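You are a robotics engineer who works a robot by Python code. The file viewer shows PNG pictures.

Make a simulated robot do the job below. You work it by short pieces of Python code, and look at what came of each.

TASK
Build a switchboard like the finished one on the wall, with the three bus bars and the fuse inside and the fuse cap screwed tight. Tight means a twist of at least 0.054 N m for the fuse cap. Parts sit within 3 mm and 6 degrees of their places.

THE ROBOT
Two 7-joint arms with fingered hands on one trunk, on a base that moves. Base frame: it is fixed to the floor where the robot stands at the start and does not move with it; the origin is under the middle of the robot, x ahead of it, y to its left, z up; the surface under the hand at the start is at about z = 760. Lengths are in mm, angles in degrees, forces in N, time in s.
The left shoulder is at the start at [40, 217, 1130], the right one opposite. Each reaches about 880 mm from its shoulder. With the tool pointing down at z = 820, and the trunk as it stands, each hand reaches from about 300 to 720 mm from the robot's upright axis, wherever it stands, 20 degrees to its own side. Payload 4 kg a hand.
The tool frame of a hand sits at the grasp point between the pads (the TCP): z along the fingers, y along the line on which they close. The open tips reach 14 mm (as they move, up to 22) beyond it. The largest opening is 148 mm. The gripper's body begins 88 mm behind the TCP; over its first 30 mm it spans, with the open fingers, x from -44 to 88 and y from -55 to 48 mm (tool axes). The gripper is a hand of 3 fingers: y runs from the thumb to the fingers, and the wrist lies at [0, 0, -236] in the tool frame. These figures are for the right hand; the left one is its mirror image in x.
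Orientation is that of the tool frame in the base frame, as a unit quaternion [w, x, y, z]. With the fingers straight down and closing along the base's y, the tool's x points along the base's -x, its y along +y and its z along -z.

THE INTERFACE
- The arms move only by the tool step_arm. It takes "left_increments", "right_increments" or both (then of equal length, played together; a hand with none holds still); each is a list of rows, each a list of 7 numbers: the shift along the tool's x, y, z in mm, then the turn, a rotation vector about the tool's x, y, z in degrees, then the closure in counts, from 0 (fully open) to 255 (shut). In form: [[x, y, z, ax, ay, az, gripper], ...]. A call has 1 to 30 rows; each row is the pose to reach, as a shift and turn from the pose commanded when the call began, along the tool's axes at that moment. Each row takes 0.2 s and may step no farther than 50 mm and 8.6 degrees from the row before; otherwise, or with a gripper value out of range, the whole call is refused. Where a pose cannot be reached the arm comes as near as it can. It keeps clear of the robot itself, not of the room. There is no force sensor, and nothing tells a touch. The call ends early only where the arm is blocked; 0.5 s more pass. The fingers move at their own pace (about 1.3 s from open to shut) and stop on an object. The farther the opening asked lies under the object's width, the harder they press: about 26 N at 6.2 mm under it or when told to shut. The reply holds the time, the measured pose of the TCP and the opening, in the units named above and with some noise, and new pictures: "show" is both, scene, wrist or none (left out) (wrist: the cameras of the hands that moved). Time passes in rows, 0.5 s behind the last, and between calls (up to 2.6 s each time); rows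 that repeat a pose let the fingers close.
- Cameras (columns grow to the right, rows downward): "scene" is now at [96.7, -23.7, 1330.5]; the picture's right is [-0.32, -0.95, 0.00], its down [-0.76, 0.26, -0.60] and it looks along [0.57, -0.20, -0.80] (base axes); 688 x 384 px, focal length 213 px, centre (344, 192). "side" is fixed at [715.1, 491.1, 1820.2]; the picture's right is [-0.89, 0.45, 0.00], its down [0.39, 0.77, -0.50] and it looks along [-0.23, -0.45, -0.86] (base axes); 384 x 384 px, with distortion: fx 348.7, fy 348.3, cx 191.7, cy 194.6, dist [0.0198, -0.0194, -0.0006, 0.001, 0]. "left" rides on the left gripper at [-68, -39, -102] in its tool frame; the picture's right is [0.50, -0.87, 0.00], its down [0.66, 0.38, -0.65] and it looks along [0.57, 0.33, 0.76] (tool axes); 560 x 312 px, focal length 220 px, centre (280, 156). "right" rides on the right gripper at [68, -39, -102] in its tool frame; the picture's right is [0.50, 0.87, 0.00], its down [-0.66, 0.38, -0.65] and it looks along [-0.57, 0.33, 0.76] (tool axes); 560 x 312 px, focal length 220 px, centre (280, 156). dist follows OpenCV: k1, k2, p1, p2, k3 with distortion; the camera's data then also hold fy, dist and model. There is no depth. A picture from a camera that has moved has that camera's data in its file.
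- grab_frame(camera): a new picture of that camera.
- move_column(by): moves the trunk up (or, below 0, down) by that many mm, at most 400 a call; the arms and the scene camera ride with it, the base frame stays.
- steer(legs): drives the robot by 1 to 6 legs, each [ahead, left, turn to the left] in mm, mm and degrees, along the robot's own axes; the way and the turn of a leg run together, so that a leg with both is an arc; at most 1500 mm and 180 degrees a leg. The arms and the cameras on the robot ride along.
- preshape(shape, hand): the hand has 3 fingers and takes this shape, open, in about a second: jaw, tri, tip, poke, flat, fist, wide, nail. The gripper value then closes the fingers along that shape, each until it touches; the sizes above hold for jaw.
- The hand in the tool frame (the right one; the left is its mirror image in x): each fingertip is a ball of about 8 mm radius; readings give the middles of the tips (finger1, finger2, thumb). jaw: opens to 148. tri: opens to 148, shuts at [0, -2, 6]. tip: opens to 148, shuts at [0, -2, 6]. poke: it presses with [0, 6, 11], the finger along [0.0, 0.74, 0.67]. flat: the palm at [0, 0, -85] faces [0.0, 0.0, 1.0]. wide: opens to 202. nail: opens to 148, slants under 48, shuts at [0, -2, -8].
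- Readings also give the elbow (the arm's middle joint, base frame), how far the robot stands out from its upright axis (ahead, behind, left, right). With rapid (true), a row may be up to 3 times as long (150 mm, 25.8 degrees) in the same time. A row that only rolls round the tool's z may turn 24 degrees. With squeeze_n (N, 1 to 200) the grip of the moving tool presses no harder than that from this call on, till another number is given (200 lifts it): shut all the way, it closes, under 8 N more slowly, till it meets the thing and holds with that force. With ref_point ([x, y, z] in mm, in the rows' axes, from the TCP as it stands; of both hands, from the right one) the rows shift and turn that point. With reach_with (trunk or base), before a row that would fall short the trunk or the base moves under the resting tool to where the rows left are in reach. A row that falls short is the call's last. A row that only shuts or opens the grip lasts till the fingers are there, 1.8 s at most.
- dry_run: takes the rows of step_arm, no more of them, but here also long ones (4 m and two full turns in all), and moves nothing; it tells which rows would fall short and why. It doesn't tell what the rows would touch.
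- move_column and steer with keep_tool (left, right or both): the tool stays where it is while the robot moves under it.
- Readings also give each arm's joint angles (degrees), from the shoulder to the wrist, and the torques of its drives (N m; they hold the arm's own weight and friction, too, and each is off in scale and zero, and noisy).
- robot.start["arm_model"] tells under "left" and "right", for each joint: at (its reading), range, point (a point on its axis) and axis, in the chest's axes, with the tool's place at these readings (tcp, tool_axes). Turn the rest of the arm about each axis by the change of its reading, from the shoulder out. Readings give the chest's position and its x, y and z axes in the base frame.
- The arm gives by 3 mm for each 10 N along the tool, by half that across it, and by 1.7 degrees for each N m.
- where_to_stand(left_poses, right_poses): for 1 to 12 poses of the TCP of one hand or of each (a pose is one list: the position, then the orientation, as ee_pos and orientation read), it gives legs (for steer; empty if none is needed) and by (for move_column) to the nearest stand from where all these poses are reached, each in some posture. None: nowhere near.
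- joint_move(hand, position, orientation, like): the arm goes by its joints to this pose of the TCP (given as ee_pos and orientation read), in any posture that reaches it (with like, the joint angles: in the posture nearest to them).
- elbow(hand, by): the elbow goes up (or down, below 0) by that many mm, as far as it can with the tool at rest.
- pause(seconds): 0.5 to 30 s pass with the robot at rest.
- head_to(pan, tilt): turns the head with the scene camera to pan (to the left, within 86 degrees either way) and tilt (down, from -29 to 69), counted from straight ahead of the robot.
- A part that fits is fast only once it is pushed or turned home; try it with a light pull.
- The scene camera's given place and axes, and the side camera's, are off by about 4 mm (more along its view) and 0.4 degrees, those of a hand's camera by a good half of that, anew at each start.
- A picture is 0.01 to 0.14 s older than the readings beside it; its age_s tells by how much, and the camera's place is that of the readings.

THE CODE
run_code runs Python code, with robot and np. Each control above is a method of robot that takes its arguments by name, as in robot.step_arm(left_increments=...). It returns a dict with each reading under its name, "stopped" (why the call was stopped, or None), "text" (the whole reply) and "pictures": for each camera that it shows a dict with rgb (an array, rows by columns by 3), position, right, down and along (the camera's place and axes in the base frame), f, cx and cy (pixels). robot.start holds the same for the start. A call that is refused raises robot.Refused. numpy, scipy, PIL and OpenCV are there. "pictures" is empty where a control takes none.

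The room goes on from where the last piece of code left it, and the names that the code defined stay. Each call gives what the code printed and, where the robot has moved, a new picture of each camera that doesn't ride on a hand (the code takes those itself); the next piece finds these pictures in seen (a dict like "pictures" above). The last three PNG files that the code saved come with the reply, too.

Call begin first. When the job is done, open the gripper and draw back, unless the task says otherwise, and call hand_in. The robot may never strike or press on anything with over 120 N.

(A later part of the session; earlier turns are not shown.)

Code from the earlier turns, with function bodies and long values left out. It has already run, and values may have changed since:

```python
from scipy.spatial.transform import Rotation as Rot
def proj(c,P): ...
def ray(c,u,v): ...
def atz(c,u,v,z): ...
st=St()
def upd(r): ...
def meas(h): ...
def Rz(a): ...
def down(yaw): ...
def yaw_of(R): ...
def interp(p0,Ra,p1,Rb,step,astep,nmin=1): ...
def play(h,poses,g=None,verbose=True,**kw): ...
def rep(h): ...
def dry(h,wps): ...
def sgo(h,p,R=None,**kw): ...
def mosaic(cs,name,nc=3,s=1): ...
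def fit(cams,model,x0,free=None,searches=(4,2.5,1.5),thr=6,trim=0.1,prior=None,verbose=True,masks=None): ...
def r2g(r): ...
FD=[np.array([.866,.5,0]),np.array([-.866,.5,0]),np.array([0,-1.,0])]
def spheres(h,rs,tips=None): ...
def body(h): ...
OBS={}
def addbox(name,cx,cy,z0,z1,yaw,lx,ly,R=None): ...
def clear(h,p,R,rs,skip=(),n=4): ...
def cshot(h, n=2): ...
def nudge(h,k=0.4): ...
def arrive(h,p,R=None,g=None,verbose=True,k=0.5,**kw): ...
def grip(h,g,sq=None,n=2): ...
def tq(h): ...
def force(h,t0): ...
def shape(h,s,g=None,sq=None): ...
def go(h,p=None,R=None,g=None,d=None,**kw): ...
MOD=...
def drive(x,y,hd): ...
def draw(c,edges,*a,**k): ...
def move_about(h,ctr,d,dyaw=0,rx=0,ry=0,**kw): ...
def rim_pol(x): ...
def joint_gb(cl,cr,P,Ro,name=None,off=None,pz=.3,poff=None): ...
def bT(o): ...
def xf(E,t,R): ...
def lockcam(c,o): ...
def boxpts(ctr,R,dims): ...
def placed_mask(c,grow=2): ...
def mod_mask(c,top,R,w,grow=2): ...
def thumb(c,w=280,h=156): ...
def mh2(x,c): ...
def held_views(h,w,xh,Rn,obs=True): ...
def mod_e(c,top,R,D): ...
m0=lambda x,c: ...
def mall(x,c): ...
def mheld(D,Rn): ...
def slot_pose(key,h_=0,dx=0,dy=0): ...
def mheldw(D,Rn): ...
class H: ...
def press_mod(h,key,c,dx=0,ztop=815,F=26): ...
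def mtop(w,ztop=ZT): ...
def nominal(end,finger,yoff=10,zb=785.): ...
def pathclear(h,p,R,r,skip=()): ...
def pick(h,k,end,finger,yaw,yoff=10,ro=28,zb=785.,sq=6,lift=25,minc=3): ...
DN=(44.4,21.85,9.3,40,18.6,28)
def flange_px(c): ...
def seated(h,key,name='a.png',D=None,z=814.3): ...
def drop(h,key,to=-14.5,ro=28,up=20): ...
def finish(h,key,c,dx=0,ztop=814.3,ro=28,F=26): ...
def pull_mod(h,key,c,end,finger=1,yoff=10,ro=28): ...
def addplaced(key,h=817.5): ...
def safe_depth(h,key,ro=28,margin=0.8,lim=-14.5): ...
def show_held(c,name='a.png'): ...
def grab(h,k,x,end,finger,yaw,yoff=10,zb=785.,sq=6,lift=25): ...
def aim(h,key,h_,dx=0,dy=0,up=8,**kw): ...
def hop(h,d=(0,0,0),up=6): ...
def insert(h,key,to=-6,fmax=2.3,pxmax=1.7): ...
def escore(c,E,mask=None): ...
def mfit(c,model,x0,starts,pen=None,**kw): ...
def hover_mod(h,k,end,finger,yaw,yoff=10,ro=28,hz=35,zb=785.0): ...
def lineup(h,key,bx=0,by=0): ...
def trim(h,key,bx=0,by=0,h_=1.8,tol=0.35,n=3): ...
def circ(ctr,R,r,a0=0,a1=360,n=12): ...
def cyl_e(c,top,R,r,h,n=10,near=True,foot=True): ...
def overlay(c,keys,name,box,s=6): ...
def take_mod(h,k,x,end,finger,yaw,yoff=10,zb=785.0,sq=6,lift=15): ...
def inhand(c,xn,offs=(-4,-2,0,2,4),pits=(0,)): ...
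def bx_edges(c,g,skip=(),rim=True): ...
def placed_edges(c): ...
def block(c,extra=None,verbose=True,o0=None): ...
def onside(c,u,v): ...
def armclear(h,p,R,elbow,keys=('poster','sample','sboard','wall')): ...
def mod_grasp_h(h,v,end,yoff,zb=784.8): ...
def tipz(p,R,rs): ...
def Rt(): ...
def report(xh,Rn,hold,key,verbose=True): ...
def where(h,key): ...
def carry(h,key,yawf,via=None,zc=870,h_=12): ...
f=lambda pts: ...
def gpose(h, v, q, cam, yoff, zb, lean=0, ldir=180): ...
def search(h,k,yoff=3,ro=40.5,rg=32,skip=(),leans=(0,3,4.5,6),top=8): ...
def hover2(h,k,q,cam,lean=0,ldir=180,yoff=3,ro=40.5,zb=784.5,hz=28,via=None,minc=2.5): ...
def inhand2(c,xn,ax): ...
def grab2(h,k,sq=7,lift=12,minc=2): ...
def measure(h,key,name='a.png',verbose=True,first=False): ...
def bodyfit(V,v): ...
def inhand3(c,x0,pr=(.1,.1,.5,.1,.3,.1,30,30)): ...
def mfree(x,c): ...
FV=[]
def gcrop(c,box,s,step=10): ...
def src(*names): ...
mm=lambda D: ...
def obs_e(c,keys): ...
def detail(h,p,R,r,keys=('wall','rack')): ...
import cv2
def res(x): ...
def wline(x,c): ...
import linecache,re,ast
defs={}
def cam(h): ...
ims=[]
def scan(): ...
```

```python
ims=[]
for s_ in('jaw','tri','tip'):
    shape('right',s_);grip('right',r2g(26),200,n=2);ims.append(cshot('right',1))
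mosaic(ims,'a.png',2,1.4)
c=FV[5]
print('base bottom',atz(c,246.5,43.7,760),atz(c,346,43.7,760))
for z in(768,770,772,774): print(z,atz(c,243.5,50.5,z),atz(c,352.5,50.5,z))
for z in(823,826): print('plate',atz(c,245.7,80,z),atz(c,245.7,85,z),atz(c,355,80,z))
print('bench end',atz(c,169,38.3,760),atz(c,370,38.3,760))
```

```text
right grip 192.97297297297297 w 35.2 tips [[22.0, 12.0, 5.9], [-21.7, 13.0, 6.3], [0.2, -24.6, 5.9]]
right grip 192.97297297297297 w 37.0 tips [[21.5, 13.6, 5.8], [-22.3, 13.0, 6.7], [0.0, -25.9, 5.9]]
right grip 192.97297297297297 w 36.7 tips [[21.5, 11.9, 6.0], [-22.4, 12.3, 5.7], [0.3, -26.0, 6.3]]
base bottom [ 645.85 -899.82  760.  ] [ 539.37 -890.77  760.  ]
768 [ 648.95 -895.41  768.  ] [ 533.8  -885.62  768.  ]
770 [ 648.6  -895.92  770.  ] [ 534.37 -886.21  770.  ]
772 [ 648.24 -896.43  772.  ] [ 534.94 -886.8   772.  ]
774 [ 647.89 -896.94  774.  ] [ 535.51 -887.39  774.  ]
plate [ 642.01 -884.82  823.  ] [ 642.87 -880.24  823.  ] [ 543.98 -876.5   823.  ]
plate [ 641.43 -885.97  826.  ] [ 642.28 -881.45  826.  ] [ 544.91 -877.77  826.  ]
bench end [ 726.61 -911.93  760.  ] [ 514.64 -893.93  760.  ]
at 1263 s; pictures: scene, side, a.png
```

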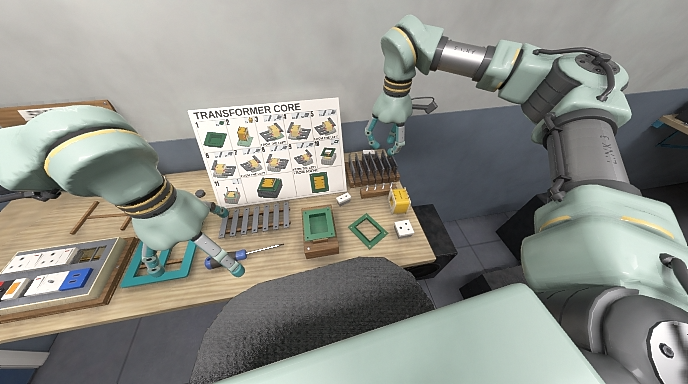

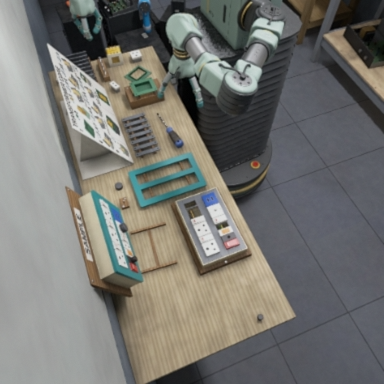

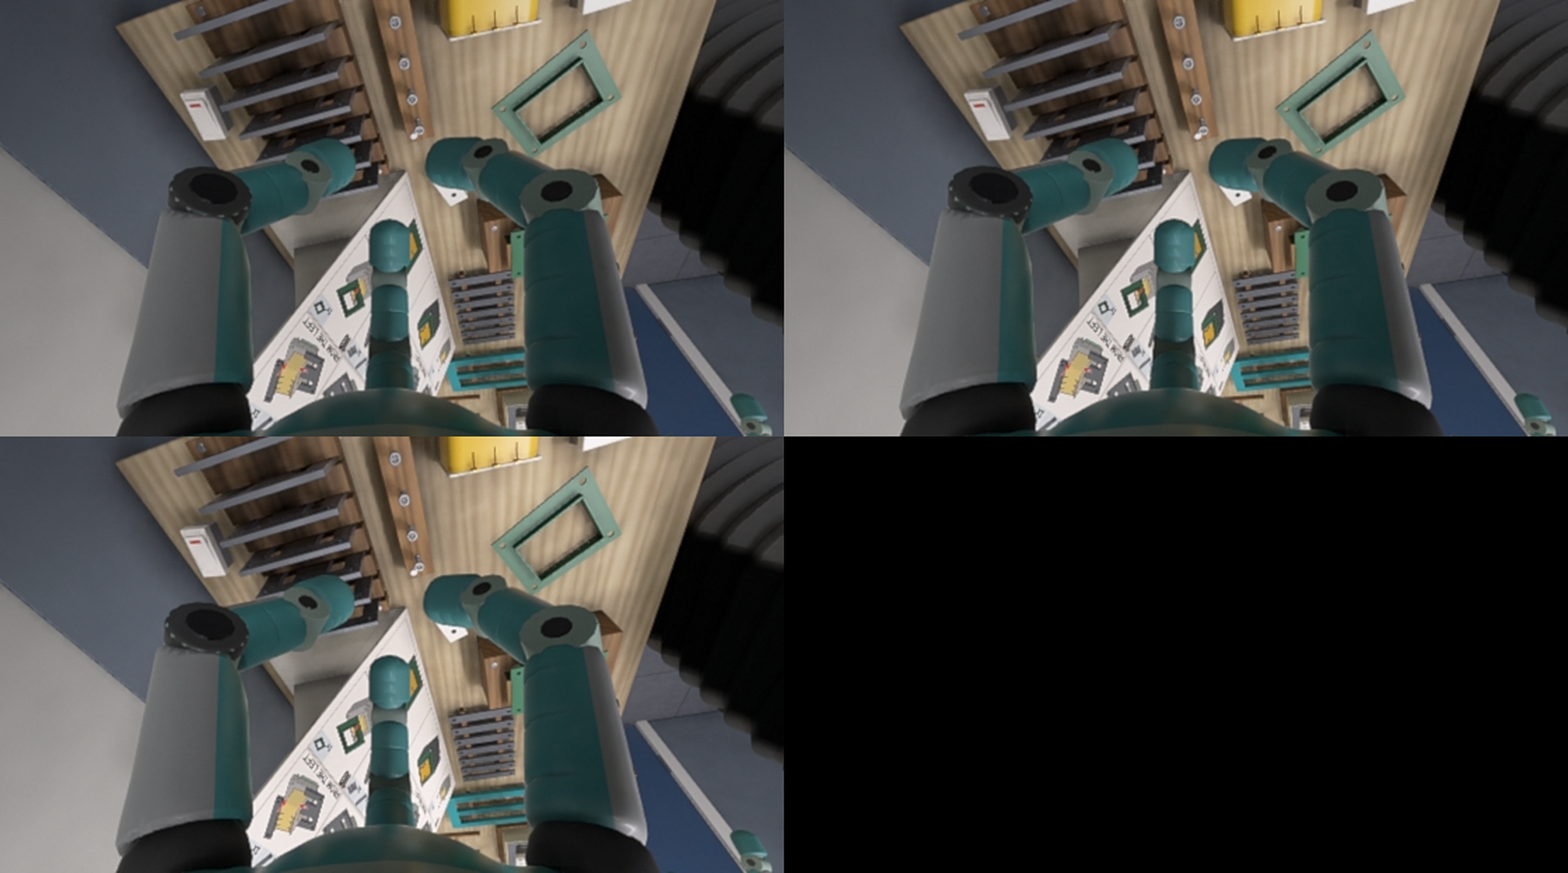

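```python
u_=Rz(-4.8)[:,1];w_=Rz(-4.8)[:,0]
cb=np.array([645.9,-899.8,0])-w_*53.5+u_*91;addbox('rackb',cb[0],cb[1],760,785.5,-4.8,107,182)
cp=np.array([641.6,-885.7,0])-w_*48.7+u_*77.5;addbox('rack',cp[0],cp[1],760,826.5,-4.8,97.5,155)
from scipy.optimize import minimize
def cl2(p,R,r,keys=('wall','rack','rackb'),h='right'):
    S=np.vstack([spheres(h,r),body(h)]);P=np.asarray(p)+S[:,:3]@R.T;o=[]
    for k in keys:
        c,Rb,hb=OBS[k];q=abs((P-c)@Rb)-hb;o.append((np.linalg.norm(np.maximum(q,0),axis=1)+np.minimum(q.max(1),0)-S[:,3]).min())
    return np.array(o)
def pose_l(x,y,psi,lx,ly,zb=783.5):
    lean=np.hypot(lx,ly);ld=np.degrees(np.arctan2(ly,lx));return gpose('right',[x,y,psi,22],2,0,10,zb,lean,ld)[:2]
for y in(-885,-890,-895):
    for x in(676,680,684,688):
        best=None
        for s0 in([-95,-8,-3],[-100,-10,-12]):
            f=lambda z:-cl2(*pose_l(x,y,*z),26).min()+0.05*np.hypot(z[1],z[2])+max(0,np.hypot(z[1],z[2])-17)
            r_=minimize(f,s0,method='Nelder-Mead',options=dict(xatol=.2,fatol=.05,initial_simplex=np.array(s0)+np.vstack([np.zeros(3),np.eye(3)*4])))
            if best is None or r_.fun<best.fun: best=r_
        p,R=pose_l(x,y,*best.x);print(x,y,best.x.round(1),cl2(p,R,26).round(1),tipz(p,R,[21]*3))
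```

```text
676 -885 [-92.   -1.8   0.5] [-3.8 -3.3 -3.8] [782.9, 783.2, 784.1]
680 -885 [-93.4  -7.4  -2.3] [-2.6 -2.5 -2.6] [781.2, 785.0, 785.8]
684 -885 [-90.3 -13.1   1.9] [-1.4 -1.4 -1.4] [779.4, 782.5, 787.6]
688 -885 [-92.9 -17.   -0.7] [-1.  -1.  -0.9] [778.2, 784.3, 788.8]
676 -890 [-93.7  -2.    0.5] [-3.5  0.5 -3.5] [782.9, 783.3, 784.1]
680 -890 [-103.7   -5.1   -7.5] [-1.8 -1.8 -1.8] [782.4, 788.0, 784.4]
684 -890 [-104.   -10.5   -8.9] [-0.9 -0.9 -0.9] [780.9, 789.5, 785.9]
688 -890 [-95.9 -16.4   4.5] [-0.5 -0.4 -0.5] [778.3, 782.0, 788.8]
676 -895 [-95.9  -2.2  -0.3] [-3.4  4.4 -3.5] [782.8, 783.8, 784.2]
680 -895 [-106.2   -4.1    0.3] [-1.2 -1.1 -1.2] [782.2, 784.0, 784.8]
684 -895 [-112.9   -8.8  -14.4] [0.9 0.9 0.9] [782.6, 792.4, 784.2]
688 -895 [-106.1  -14.4   -1.5] [0.3 0.2 0.2] [779.2, 786.4, 787.7]
at 1263 s; pictures: none, as the robot has not moved
```

```python
def pinch_pose(P,az,lam,roll=0,r=22,h='right',cam_=0):
    # P: middle between the pair's tips; az: direction in which the third finger lies; lam: wrist leans back, away from az
    yw=az+120*cam_+(210 if h=='left' else -30);f=Rz(az)@[1,0,0];s=Rz(az+90)@[1,0,0]
    Rl=Rot.from_rotvec(np.radians(roll)*f).as_matrix()@Rot.from_rotvec(-np.radians(lam)*s).as_matrix()
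    return np.array(P,float)+Rl@(f*r/2+[0,0,6]),Rl@down(yw)
addbox('bench',(727.7-230),(-911.8+19+600),720,760,-4.8,460,1200)
ce,Rb,hb=OBS['bench'];OBS['bench']=(np.r_[(np.array([726.6,-911.9,0])-w_*230+u_*600)[:2],740.],Rb,hb)
for y in(-895,-902,-908):
    for x in(676,682,688):
        for lam in(25,40,55):
            best=None
            for s0 in([75,0],[60,-5]):
                f=lambda z:-cl2(*pinch_pose([x,y,783],z[0],lam,z[1]),27).min()+0.1*abs(z[1])+max(0,abs(z[1])-8)
                r_=minimize(f,s0,method='Nelder-Mead',options=dict(xatol=.2,fatol=.05,initial_simplex=np.array(s0)+np.vstack([np.zeros(2),np.eye(2)*4])))
                if best is None or r_.fun<best.fun: best=r_
            p,R=pinch_pose([x,y,783],best.x[0],lam,best.x[1]);print(x,y,lam,best.x.round(1),cl2(p,R,27,('wall','rack','rackb','bench')).round(1),tipz(p,R,[21]*3))
```

```text
676 -895 25 [60.5  7.9] [-1.8 -2.5 -2.6 10.4] [785.7, 796.4, 780.7]
676 -895 40 [56.2  8. ] [19.3 -3.7 -4.   9.9] [785.8, 803.4, 780.8]
676 -895 55 [86.1 -4.4] [-5.4  6.1 -5.4 10.9] [782.0, 809.1, 784.8]
682 -895 25 [63.   4.4] [ 0.7  0.5  0.5 11.9] [784.6, 796.5, 781.8]
682 -895 40 [57.2  8. ] [12.3 -0.3 -0.3  9.9] [785.9, 803.4, 780.8]
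682 -895 55 [74.6  7.8] [-3.2  7.6 -3.   9.5] [785.9, 809.0, 780.9]
688 -895 25 [63.4 -3.1] [ 1.1  1.1  1.4 12.4] [782.2, 796.5, 784.2]
688 -895 40 [59.7  8. ] [3.5 3.9 3.3 9.9] [785.8, 803.4, 780.8]
688 -895 55 [66.7  8. ] [-0.7  8.4 -0.8  9.4] [785.9, 809.0, 780.9]
676 -902 25 [49.9  8. ] [10.9 -1.1 -1.1 12.7] [785.7, 796.4, 780.7]
676 -902 40 [84.4 -7.9] [-1.8 11.3 -1.8  9.9] [780.8, 803.4, 785.8]
676 -902 55 [81.3 -0. ] [-2.9  9.7 -2.9 12.6] [783.4, 809.2, 783.4]
682 -902 25 [54.   7.8] [ 3.1  2.8  2.9 12. ] [785.7, 796.4, 780.8]
682 -902 40 [47.3  8. ] [15.2  0.5  0.5 12.2] [785.9, 803.4, 780.8]
682 -902 55 [73.5 -0.1] [-1.2 11.9 -1.2 12.6] [783.4, 809.2, 783.4]
688 -902 25 [56.6  1.7] [ 4.2  4.2  4.3 13.9] [783.8, 796.5, 782.7]
688 -902 40 [50.8  8. ] [ 9.9  4.3  3.7 11.5] [785.8, 803.4, 780.8]
688 -902 55 [64.6  8. ] [ 1.1 12.7  1.1  9.6] [785.9, 809.0, 780.9]
676 -908 25 [81. -8.] [ 1.5 15.5  1.4 10.4] [780.7, 796.4, 785.7]
676 -908 40 [80.2 -8. ] [ 1.2 15.   1.2  9.9] [780.8, 803.4, 785.8]
676 -908 55 [77.6 -0.1] [ 0.1 13.5  0.  12.6] [783.4, 809.2, 783.5]
682 -908 25 [52.8  8. ] [ 3.9  7.9  3.4 15.1] [785.7, 796.4, 780.7]
682 -908 40 [69.1  0.2] [ 1.4 15.   1.4 13.2] [783.4, 803.6, 783.3]
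682 -908 55 [70.1 -0.1] [ 1.9 15.3  1.9 12.6] [783.4, 809.2, 783.5]
688 -908 25 [53.9  3.2] [ 5.6  8.6  5.5 15. ] [784.2, 796.5, 782.2]
688 -908 40 [57.4  8. ] [ 5.  14.   4.8 13.3] [785.8, 803.4, 780.8]
688 -908 55 [63.8 -0. ] [ 2.8 16.7  2.8 12.6] [783.4, 809.2, 783.4]
at 1263 s; pictures: none, as the robot has not moved
```

```python
def pose_m(x,y,psi,lx,ly,zb=783.5,cm=1):
    lean=np.hypot(lx,ly);ld=np.degrees(np.arctan2(ly,lx));return gpose('right',[x,y,psi,22],0,cm,10,zb,lean,ld)[:2]
for y in(-886,-891,-896):
    for x in(682,688,694):
        for psi in(200,210,220):
            best=None
            for s0 in([-8,-3],):
                f=lambda z:-cl2(*pose_m(x,y,psi,*z,cm=-1),26.5).min()+0.1*np.hypot(*z)+max(0,np.hypot(*z)-13)
                r_=minimize(f,s0,method='Nelder-Mead',options=dict(xatol=.2,fatol=.05,initial_simplex=np.array(s0)+np.vstack([np.zeros(2),np.eye(2)*4])))
                if best is None or r_.fun<best.fun: best=r_
            p,R=pose_m(x,y,psi,*best.x,cm=-1);print(x,y,psi,best.x.round(1),cl2(p,R,26.5,('wall','rack','rackb','bench')).round(1),tipz(p,R,[21]*3),round(yaw_of(R)))
```

```text
682 -886 200 [-0.3  2.3] [-6.6  5.1 -6.6 14.3] [783.8, 782.8, 784.2] 50
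682 -886 210 [-2.8 -0.9] [-2.5 12.2 -2.5 13.4] [781.9, 783.3, 783.7] 60
682 -886 220 [-9.   6.2] [-0.6 -0.6  3.7 11.2] [782.0, 780.2, 786.8] 70
688 -886 200 [-2.4  5.2] [-2.6  4.7 -2.7 12.9] [783.2, 781.7, 785.3] 50
688 -886 210 [-12.2  -4.3] [-0.3 12.  -0.3  7.2] [776.7, 782.9, 784.4] 59
688 -886 220 [-12.9   1.6] [-3.2  2.3  6.4  9.9] [778.7, 780.6, 786.6] 70
694 -886 200 [-9.7  8.4] [-1.2  4.  -1.2 11.1] [780.1, 780.0, 787.1] 50
694 -886 210 [-12.9   1.9] [-4.8 14.7  2.3  8.8] [778.0, 781.0, 786.1] 59
694 -886 220 [-13.   1.] [-9.2  8.2  9.9  9.5] [778.5, 780.7, 786.5] 70
682 -891 200 [-1.1  0.2] [-4.2 10.3 -4.2 14.6] [783.0, 783.3, 783.7] 50
682 -891 210 [-8.4 -0.6] [ 2.2  9.2  2.2 10.7] [779.4, 782.4, 784.7] 60
682 -891 220 [-9.4  7.2] [-0.5 -0.5  8.2 10.7] [782.1, 779.9, 787.2] 70
688 -891 200 [-3.7  2. ] [-2.  10.8 -2.  13.4] [782.0, 782.5, 784.5] 50
688 -891 210 [-12.9   1.7] [ 0.8 11.2  3.6  9. ] [778.0, 781.1, 786.1] 59
688 -891 220 [-13.    1.1] [-3.6  2.6 10.8 11.1] [778.5, 780.7, 786.5] 70
694 -891 200 [-11.1   6.5] [-0.5  9.9 -0.5 10. ] [779.1, 780.4, 786.7] 50
694 -891 210 [-13.   1.] [-5.2 17.1  6.2  8.6] [777.7, 781.3, 785.9] 59
694 -891 220 [-13.   1.] [-9.6  8.6 13.8 10.9] [778.5, 780.7, 786.5] 70
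682 -896 200 [-2.3  0.6] [ 0.6 15.2  0.6 14.2] [782.4, 783.1, 784.0] 50
682 -896 210 [-12.3   3.9] [ 6.1  6.1  7.  11.8] [778.8, 780.6, 786.6] 60
682 -896 220 [-9.9  6.7] [-0.5 -0.5  9.5 10.8] [781.7, 779.9, 787.1] 70
688 -896 200 [-9.2 -3.4] [ 2.  16.6  2.   9.1] [778.2, 783.6, 783.6] 50
688 -896 210 [-12.9   1.9] [ 0.4 11.6  8.4 10.7] [778.0, 781.0, 786.1] 59
688 -896 220 [-13.   1.] [-4.   3.1 15.  12.1] [778.5, 780.7, 786.5] 70
694 -896 200 [-12.8   2. ] [ 0.1 16.3  2.8  8.2] [777.4, 781.6, 785.6] 49
694 -896 210 [-13.   1.] [-5.6 17.5 10.5 10.1] [777.7, 781.3, 785.9] 59
694 -896 220 [-13.   1.] [-10.    9.   18.1  12.1] [778.5, 780.7, 786.5] 70
at 1263 s; pictures: none, as the robot has not moved
```

```python
print([j for j in robot.start['arm_model']['right']['joints']] if 'joints' in robot.start['arm_model']['right'] else robot.start['arm_model']['right'])
sgo('right',[480,-760,970],down(20),verbose=False)
drive(10,-660,0)
```

```text
{'at': [103.46, 31.03, -79.39, 108.39, -119.34, 128.57, 124.38], 'range': [[-66.0, 170.0], [-23.0, 147.0], [-147.0, 147.0], [2.0, 144.0], [-164.0, 164.0], [-164.0, 164.0], [-172.0, 172.0]], 'point': [[35.1, -146.9, 0.9], [35.1, -217.0, 0.9], [126.3, -273.5, 23.1], [352.6, -380.0, 84.0], [395.1, -301.2, 112.2], [425.9, -119.5, 153.8], [426.2, -119.5, 98.8]], 'axis': [[0.0, -1.0, -0.0004], [0.237, 0.0004, -0.9715], [0.8325, -0.5155, 0.2029], [-0.3252, -0.1582, 0.9323], [0.163, 0.9618, 0.2201], [-0.4836, 0.7169, -0.5022], [0.0067, 0.0017, -1.0]], 'slides': [False, False, False, False, False, False, False], 'tcp': [427.4, -119.1, -81.9], 'tool_axes': [[-1.0, 0.0029, -0.0067], [0.0029, 1.0, 0.0018], [0.0067, 0.0017, -1.0]]}
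None [7.5, -662.9, 0.3] [342.6, -470.7, 949.0] [498.2, -877.7, 970.5]
at 1266 s; pictures: scene, side
```

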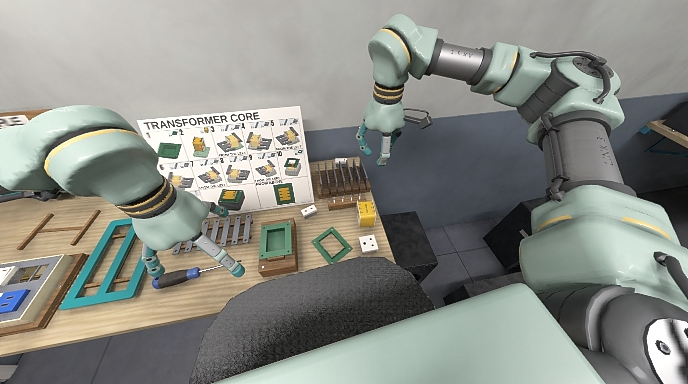

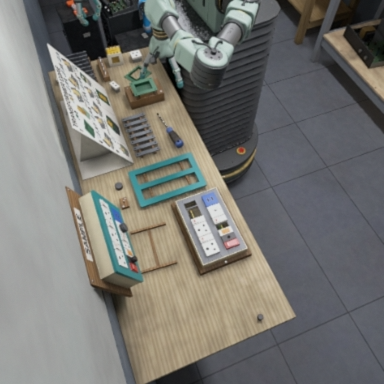

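```python
shape('right','flat');upd(robot.pause(seconds=2.5));rep('right')
T=[]
for i in range(3): upd(robot.pause(seconds=0.5));T.append(st.last['right_fingertips'])
FT=np.mean(T,0);print(np.array(T),FT)
def flat_s(FT):
    S=[]
    for u,t in zip(FD,FT):
        b=u*38+[0,0,-96]
        for s in np.linspace(0,1,15): S.append([*(t+(b-t)*s),8.3+min(1,s*2.5)*3.7+(4*np.sin(np.pi*s) if t[2]<0 else 0)])
    return np.vstack([S,body('right')])
FS=flat_s(FT)
def clf(p,R,keys=('wall','rack','rackb','poster','bench','pbase')):
    P=np.asarray(p)+FS[:,:3]@R.T;o=[]
    for k in keys:
        c,Rb,hb=OBS[k];q=abs((P-c)@Rb)-hb;o.append((np.linalg.norm(np.maximum(q,0),axis=1)+np.minimum(q.max(1),0)-FS[:,3]).min())
    return np.array(o).round(1)
def pusher(M,hd,lean,z=775,ldir=175.3):
    # M: middle between the two balls, hd: pushing direction
    d=FT[1]-FT[0];a=np.degrees(np.arctan2(d[1],-d[0]))
    R=Rot.from_rotvec(np.radians(lean)*(Rz(ldir+90)@[1,0,0])).as_matrix()@down(hd-270-a)
    return np.array([M[0],M[1],z])-R@FT[:2].mean(0),R
for M,hd,ln in[((700,-790),255,9),((699,-820),262,9),((695,-850),262,9),((699,-868),240,10),((706,-880),215,13)]:
    p,R=pusher(M,hd,ln);print(M,hd,round(yaw_of(R)),clf(p,R),(p+FT@R.T).round(1).tolist(),dry('right',[(p+[0,0,100],R),(p,R)])[:60])
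```

```text
right t1270 p [ 498.4 -878.2  970.3] err [ 0.2 -0.5 -0.2] aerr [0. 0. 0.] yaw 19.9 w 0.0 q [100, 43, -88, 104, -122, 119, 91]
[[[ 13.1  12.7  15.1]
  [-14.8   8.2  15.1]
  [  0.   32.3 -10.6]]

 [[ 13.1  12.7  15.1]
  [-14.8   8.2  15.1]
  [  0.   32.3 -10.6]]

 [[ 13.1  12.7  15.1]
  [-14.8   8.2  15.1]
  [  0.   32.3 -10.6]]] [[ 13.1  12.7  15.1]
 [-14.8   8.2  15.1]
 [  0.   32.3 -10.6]]
(700, -790) 255 -6 [12.5  5.  15.  23.9  4.5 61.9] [[686.5, -786.4, 772.8], [713.5, -793.6, 777.2], [697.4, -767.8, 800.3]] every row is in reach
right fingertips at the last pose, as 
(699, -820) 262 1 [ 9.8  5.8 16.  53.3  4.5 88.9] [[685.2, -818.0, 772.8], [712.8, -822.0, 777.2], [693.7, -797.8, 799.9]] every row is in reach
right fingertips at the last pose, as 
(695, -850) 262 1 [ 11.3   4.5  14.7  83.5   4.5 117.4] [[681.2, -848.0, 772.8], [708.8, -852.0, 777.2], [689.7, -827.8, 799.9]] every row is in reach
right fingertips at the last pose, as 
(699, -868) 240 -21 [  9.4  11.4  21.3 100.5   4.5 135.1] [[687.0, -861.0, 772.8], [711.0, -875.0, 777.2], [701.5, -846.9, 801.2]] every row is in reach
right fingertips at the last pose, as 
(706, -880) 215 -45 [  8.1  22.9  32.1 110.    4.7 149.1] [[698.1, -868.4, 773.0], [713.9, -891.6, 777.0], [715.0, -863.7, 803.1]] every row is in reach
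right fingertips at the last pose, as
at 1271 s; pictures: scene, side
```

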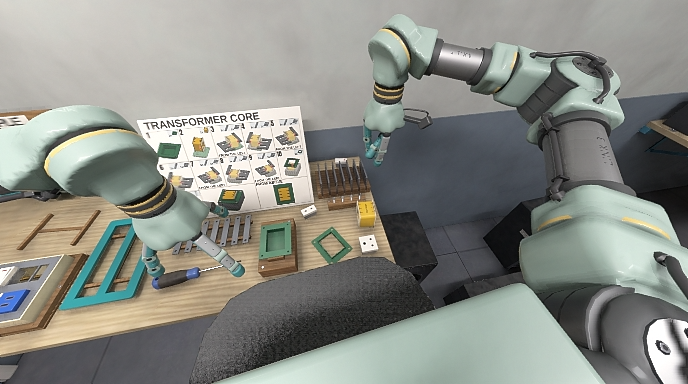

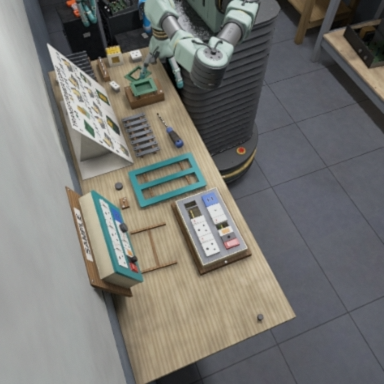

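```python
def fpath(p,R):
    p0,Ra=st.cmd['right'];return np.min([clf(pp,RR) for pp,RR in interp(p0,Ra,np.array(p,float),R,8,5)],0)
p,R=pusher((699,-790),257,8.5,779)
w1=p+[-40,-40,130];print(fpath(w1,R));sgo('right',w1,R,step=25)
w2=p+[0,0,66];print(fpath(w2,R));arrive('right',w2,R,step=12)
def swfit(x0=None,name='a.png'):
    c=cshot('right');c['mask']=flat_mask(c) if st.last['right_shape']=='flat' else c['mask']
    x0=MOD['sw4'][:3] if x0 is None else x0
    x=mfit(c,mm(DN),x0,[np.array([a,b,0]) for a,b in((0,0),(0,3),(0,-3),(3,0),(-3,0))],searches=(3.5,2,1.5),thr=4)
    E=mm(DN)(x,c)+obs_e(c,['rack','rackb'])+[(np.array([726.6,-911.9,760]),np.array([726.6,-911.9,760])+u_*150),(np.array([726.6,-911.9,760]),np.array([726.6,-911.9,760])-w_*150)]
    u,v=proj(c,[x[0],x[1],780]).astype(int);u=int(np.clip(u,150,410));v=int(np.clip(v,110,200))
    draw(c,E,4,box=(u-150,v-110,u+150,v+110),pts=fit.pts[0]).save(name);return x,c
def flat_mask(c):
    a=c['rgb'].astype(float);r,g,b=a[...,0],a[...,1],a[...,2]
    teal=((g>r*1.25+4)&(b>r*1.2+4)&(b<g*1.12+5)).astype(np.uint8);teal=cv2.morphologyEx(teal,cv2.MORPH_OPEN,np.ones((2,2),np.uint8))
    return cv2.dilate(teal,cv2.getStructuringElement(cv2.MORPH_ELLIPSE,(7,7)))>0
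x,c=swfit();print(st.last['right_fingertips'],st.last['right_elbow'])
```

```text
[ 47.6  72.1 113.1  90.9 138.6 180.4]
right t1273 p [ 654.2 -840.4  922.2] err [-1.04 -0.21 -1.63] aerr [-0.28  0.01  0.03] yaw -3.8 w 0.0 q [92, 26, -87, 69, -131, 107, 103]
[ 11.   30.6  56.4  40.6  74.6 104.1]
right t1276 p [ 695.6 -800.4  858.6] err [ 0.36 -0.21 -1.23] aerr [ 0.29 -0.23  0.07] yaw -3.8 w 0.0 q [86, 14, -86, 50, -131, 99, 99]
mfit [ 691.01 -827.21 -105.12] n 170 mad 0.20 inl 1.00 [6.84 5.54 6.84 5.05 6.84]
[[13.1, 12.7, 15.1], [-14.8, 8.2, 15.1], [0.0, 32.3, -10.6]] [411.6, -934.5, 1102.2]
at 1276 s; pictures: scene, side, a.png
```

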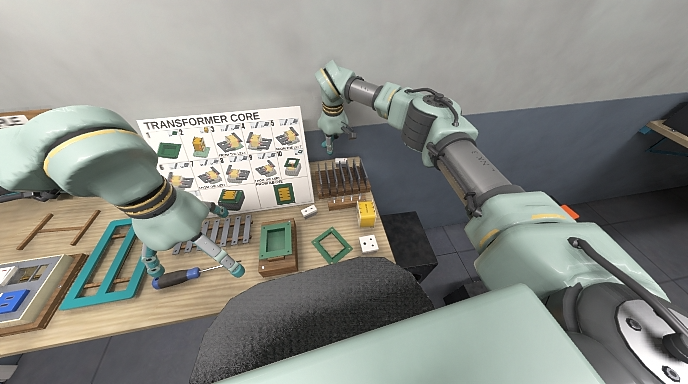

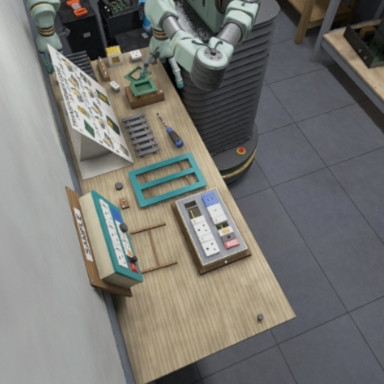

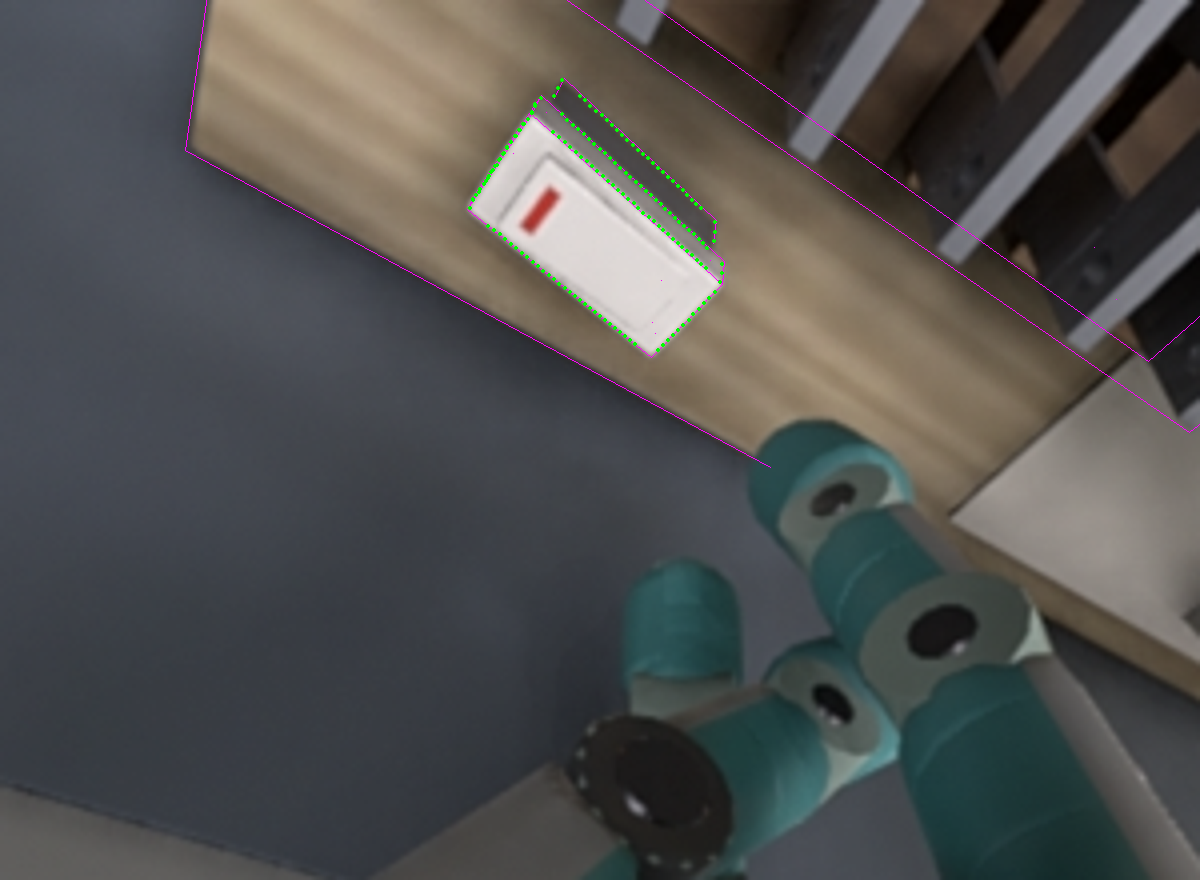

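```python
MOD['sw4'][:3]=list(x);CF=c
def hub(c,u,v,k,off):
    p,R=c['tcp'];o=R.T@(c['position']-p);d=R.T@ray(c,u,v);n=np.cross(FD[k],[0,0,1.]);n=n*np.sign(n@o)
    P=o+d*(off-n@o)/(n@d);return round(P@FD[k],1),round(P[2],1)
u,v=proj(c,[x[0],x[1],780]).astype(int);u0=int(np.clip(u,150,410))-150
for off in(7,9,11):
    print(off,'flat f1 J2',hub(c,u0+941/4,632/4,0,off),'J3',hub(c,u0+833/4,499/4,0,off-1.5),'thumb J2',hub(c,u0+655/4,782/4,2,off),'J3',hub(c,u0+832/4,705/4,2,off-1.5),
      '| tip r26 J2',hub(ims[2],555/1.4,(627-437)/1.4,0,off),'J3',hub(ims[2],482/1.4,(589-437)/1.4,0,off-1.5))
gcrop(c,(130,60,460,312),4).save('a.png')
```

```text
7 flat f1 J2 (np.float64(33.2), np.float64(-37.7)) J3 (np.float64(25.4), np.float64(-5.5)) thumb J2 (np.float64(7.4), np.float64(-45.8)) J3 (np.float64(-19.4), np.float64(-20.9)) | tip r26 J2 (np.float64(53.8), np.float64(-37.3)) J3 (np.float64(41.5), np.float64(-3.3))
9 flat f1 J2 (np.float64(33.4), np.float64(-39.9)) J3 (np.float64(25.8), np.float64(-8.6)) thumb J2 (np.float64(8.4), np.float64(-47.7)) J3 (np.float64(-17.5), np.float64(-23.5)) | tip r26 J2 (np.float64(53.4), np.float64(-39.4)) J3 (np.float64(41.5), np.float64(-6.4))
11 flat f1 J2 (np.float64(33.7), np.float64(-42.0)) J3 (np.float64(26.3), np.float64(-11.7)) thumb J2 (np.float64(9.4), np.float64(-49.5)) J3 (np.float64(-15.7), np.float64(-26.1)) | tip r26 J2 (np.float64(52.9), np.float64(-41.5)) J3 (np.float64(41.5), np.float64(-9.6))
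at 1276 s; pictures: a.png
```

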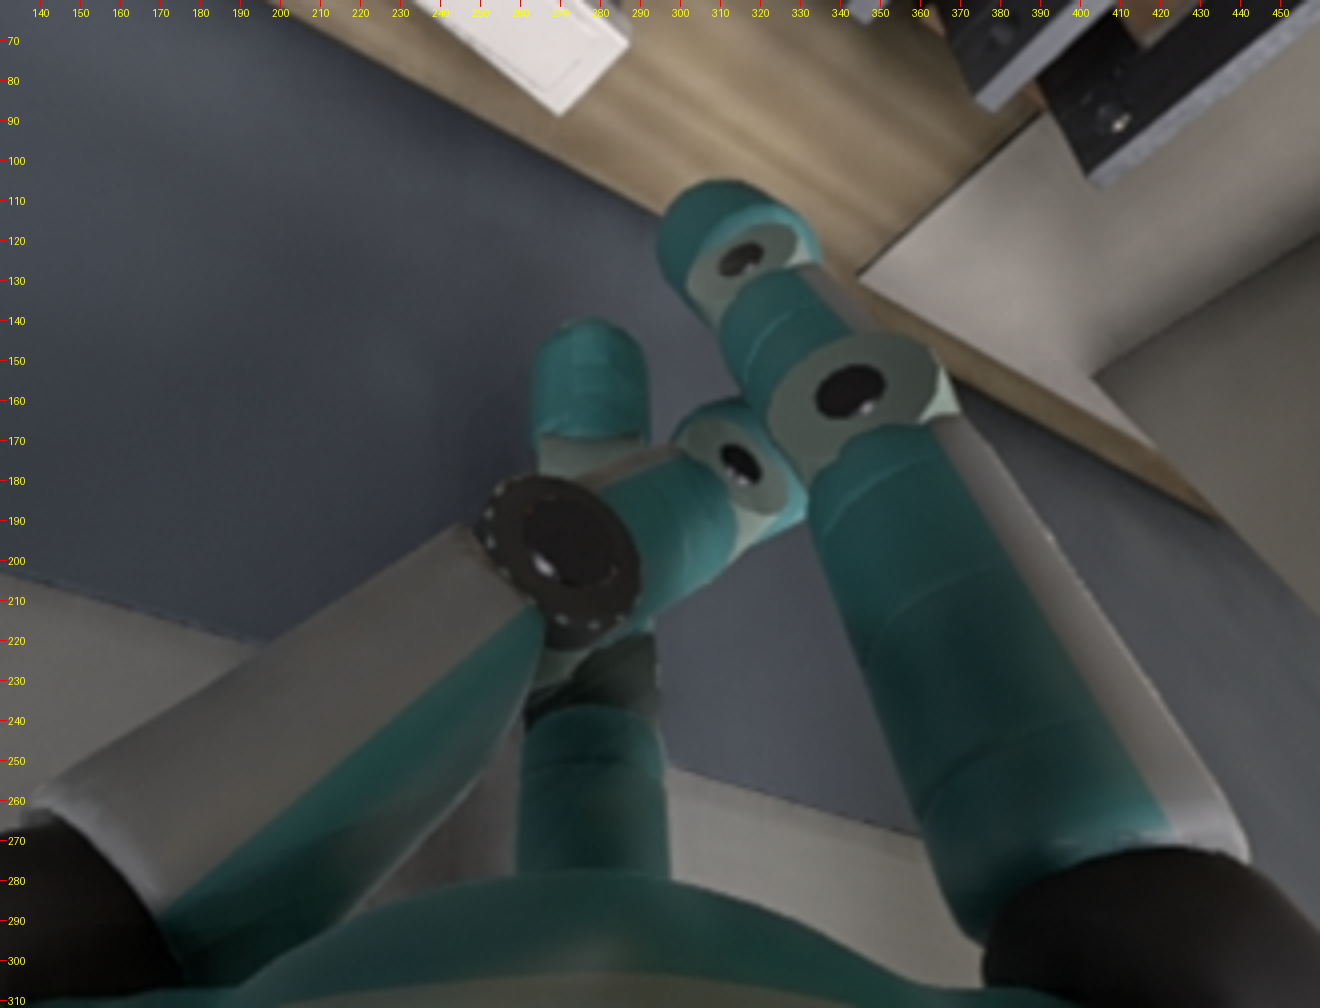

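```python
def flat_s(FT):
    S=[];Z=np.array([0,0,1.])
    for u,t,j3,j2 in zip(FD,FT,[(26,-9),(26,-9),(-17.5,-23.5)],[(35,-39),(35,-39),(9,-47.7)]):
        n=t-u*(t@u)-Z*t[2];P=[t,u*j3[0]+Z*j3[1]+n*.8,u*j2[0]+Z*j2[1]+n*.5,u*38+Z*-96]
        for a,b,ra,rb in((P[0],P[1],8.3,10),(P[1],P[2],10,11.5),(P[2],P[3],11.5,12)):
            for s in np.linspace(0,1,7): S.append([*(a+(b-a)*s),ra+(rb-ra)*s])
    return np.vstack([S,body('right')])
FS=flat_s(FT)
def rear(v,gap=0):
    return np.array(v[:2])-(Rz(v[2])@[22.2+7.4+gap,0,0])[:2]
v=MOD['sw4'];M0=rear(v,7);print(M0,rear(v))
for ln in(5,6.5,8): print(ln,clf(*pusher(M0,v[2]+360,ln,782.5)),clf(*pusher(rear(v),v[2]+360,ln,782.5)))
p,R=pusher(M0,v[2]+360,6.5,782.5);print(fpath(p+[0,0,60],R))
arrive('right',p+[0,0,60],R,step=8);print(fpath(p,R))
go('right',p+[0,0,54],verbose=False);t0=tq('right')
for dz in(42,30,20,10,4,0):
    go('right',p+[0,0,dz],step=6,verbose=False);F=force('right',t0);print(dz,F.round(1),(meas('right')[0]-st.cmd['right'][0]).round(1),np.round(np.array(st.last['right_fingertips'])-FT,1).tolist())
    if np.abs(F).max()>6: break
x,c=swfit()
```

```text
[ 700.55 -791.88] [ 698.73 -798.64]
5 [-5.5  6.4 18.2 24.7 13.  67.7] [-4.3  5.3 17.  31.6 13.  73.4]
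6.5 [ 1.   4.8 17.6 24.9 12.6 67.6] [ 2.3  3.7 16.5 31.9 12.6 73.4]
8 [ 6.1  3.3 16.9 25.6 12.3 67.6] [ 7.4  2.1 15.9 32.6 12.3 73.3]
[  1.   31.2  55.5  42.8  72.6 103.6]
right t1278 p [ 697.2 -802.2  857.7] err [ 0.27 -0.16  0.32] aerr [ 0.08 -0.16 -0.12] yaw -6.1 w 0.0 q [86, 12, -86, 44, -130, 100, 98]
[ 1.   4.8 17.6 24.9 12.6 67.6]
42 [-0.1  0.2  0. ] [ 0.7 -1.3 -0.3] [[0.0, 0.0, 0.0], [0.0, 0.0, 0.0], [0.0, 0.0, 0.0]]
30 [0.7 0.7 0. ] [-1.1 -0.4 -1. ] [[0.0, 0.0, 0.0], [0.0, 0.0, 0.0], [0.0, 0.0, 0.0]]
20 [-0.1  0.1  0.3] [-0.4 -1.5 -0.9] [[0.0, 0.0, 0.0], [0.0, 0.0, 0.0], [0.0, 0.0, 0.0]]
10 [-0.1 -0.2  0.4] [-0.2 -1.2  0.7] [[0.0, 0.0, 0.0], [0.0, 0.0, 0.0], [0.0, 0.0, 0.0]]
4 [-0.   0.1  0.3] [-1.7 -1.3 -0.9] [[0.0, 0.0, 0.0], [0.0, 0.0, 0.0], [0.0, 0.0, 0.0]]
0 [-0.1 -0.   0.2] [-2.  -1.1 -1.1] [[0.0, 0.0, 0.0], [0.0, 0.0, 0.0], [0.0, 0.0, 0.0]]
mfit [ 692.35 -827.05 -104.86] n 210 mad 0.33 inl 0.97 [6.7  6.7  5.36 6.7  3.87]
at 1283 s; pictures: scene, side, a.png
```

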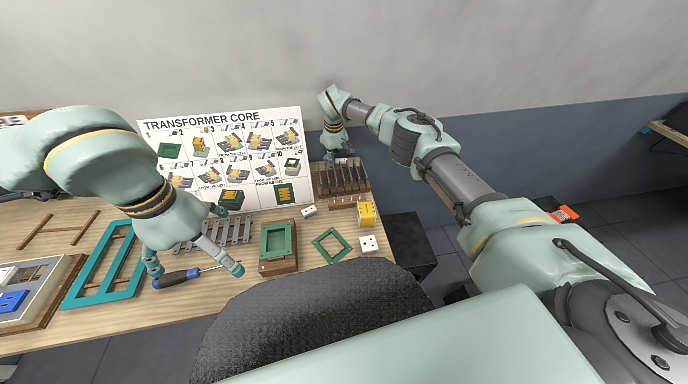

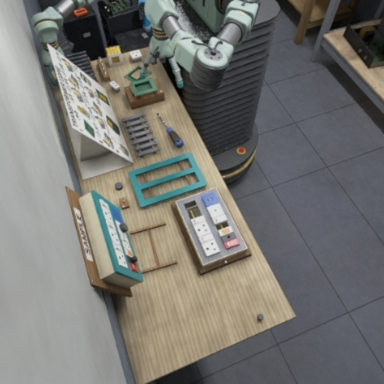

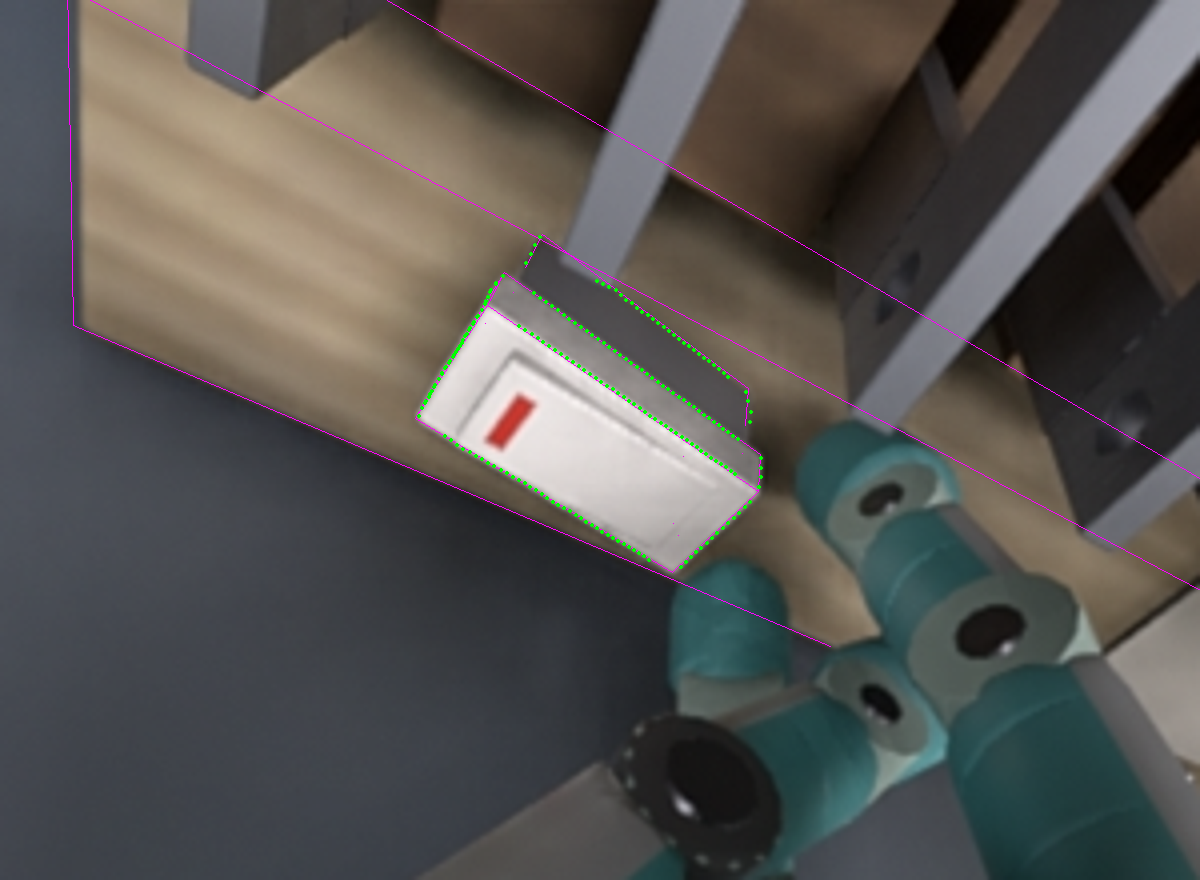

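```python
nudge('right',0.7)
def pushto(way,lean,z=782.5,minc=0.5):
    poses=[pusher(M,hd,ln,z) for (M,hd),ln in zip(way,np.broadcast_to(lean,len(way)))]
    cl=np.min([clf(*q) for q in poses],0);print('clear',cl);assert cl.min()>minc
    play('right',poses+[poses[-1]],verbose=False)
    M,hd=way[-1];ce=np.array(M)+(Rz(hd)@[29.6,0,0])[:2];x,c=swfit([ce[0],ce[1],hd-360]);print('expected',ce.round(1),hd-360,'F',force('right',t0).round(1),'err',(meas('right')[0]-st.cmd['right'][0]).round(1));return x,c
Ma=np.array([698.5,-798.6]);dc=(Rz(265.3)@[1,0,0])[:2]
way=[(Ma+(M0-Ma)*s,255) for s in(1,0.7,0.4,0.15)]+[(Ma+dc*s,255+s*0.45) for s in np.arange(0,16.1,2)]
x,c=pushto(way,6.5)
```

```text
clear [ 1.   2.6 15.8 24.9 12.6 67.6]
mfit [ 693.51 -843.59  -95.75] n 199 mad 0.29 inl 0.85 [6.38 6.32 4.99 4.08 3.81]
expected [ 693.2 -843.9] -97.80000000000001 F [0.1 0.6 0. ] err [ 0.2 -0.2 -0.7]
at 1286 s; pictures: scene, side, a.png
```

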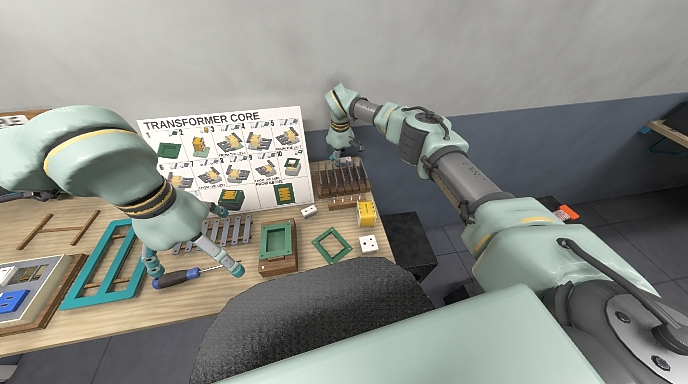

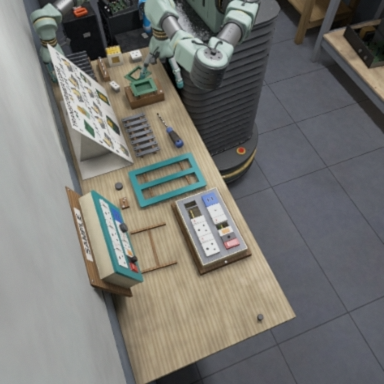

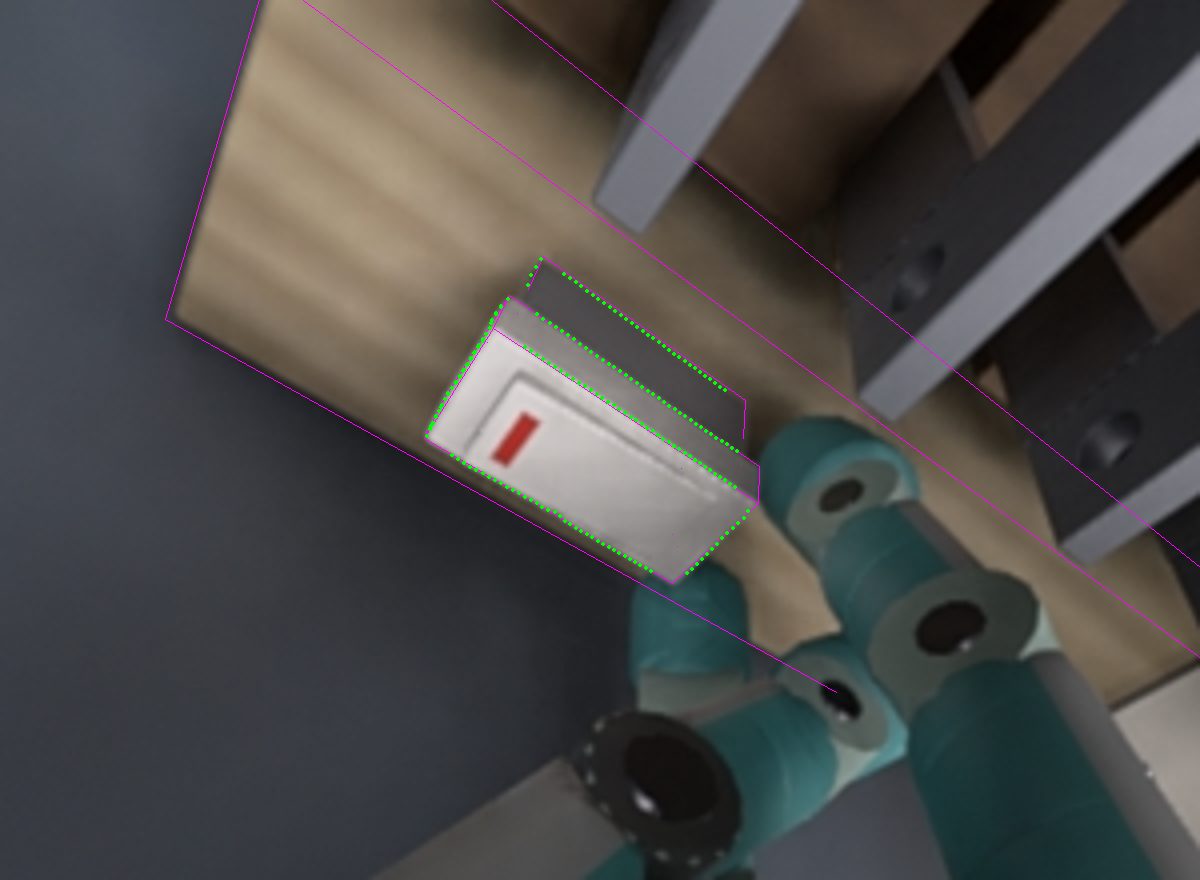

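```python
way=[(Ma+dc*s+[0.6,0],262) for s in np.arange(18.5,48.1,2.5)]
x,c=pushto(way,6.5)
def bench_e(z,c):
    o=np.array([726.6+z[0],-911.9+z[1],760]);return [(o,o+u_*70),(o,o-w_*70)]
print(fit([c],bench_e,[0,0],searches=(4,2),thr=4))
```

```text
clear [ 0.6  3.2 16.4 50.1 12.6 89.4]
mfit [ 694.39 -872.19  -90.05] n 103 mad 0.54 inl 0.59 [3.36 3.33 3.07 4.03 2.97]
expected [ 691.2 -873.8] -98 F [ 0.3 -0.2  0.3] err [ 0.4 -0.2 -0.9]
fit [-1.99  0.8 ] n 87 mad 0.10 inl 0.83
[-1.99  0.8 ]
at 1289 s; pictures: scene, side, a.png
```

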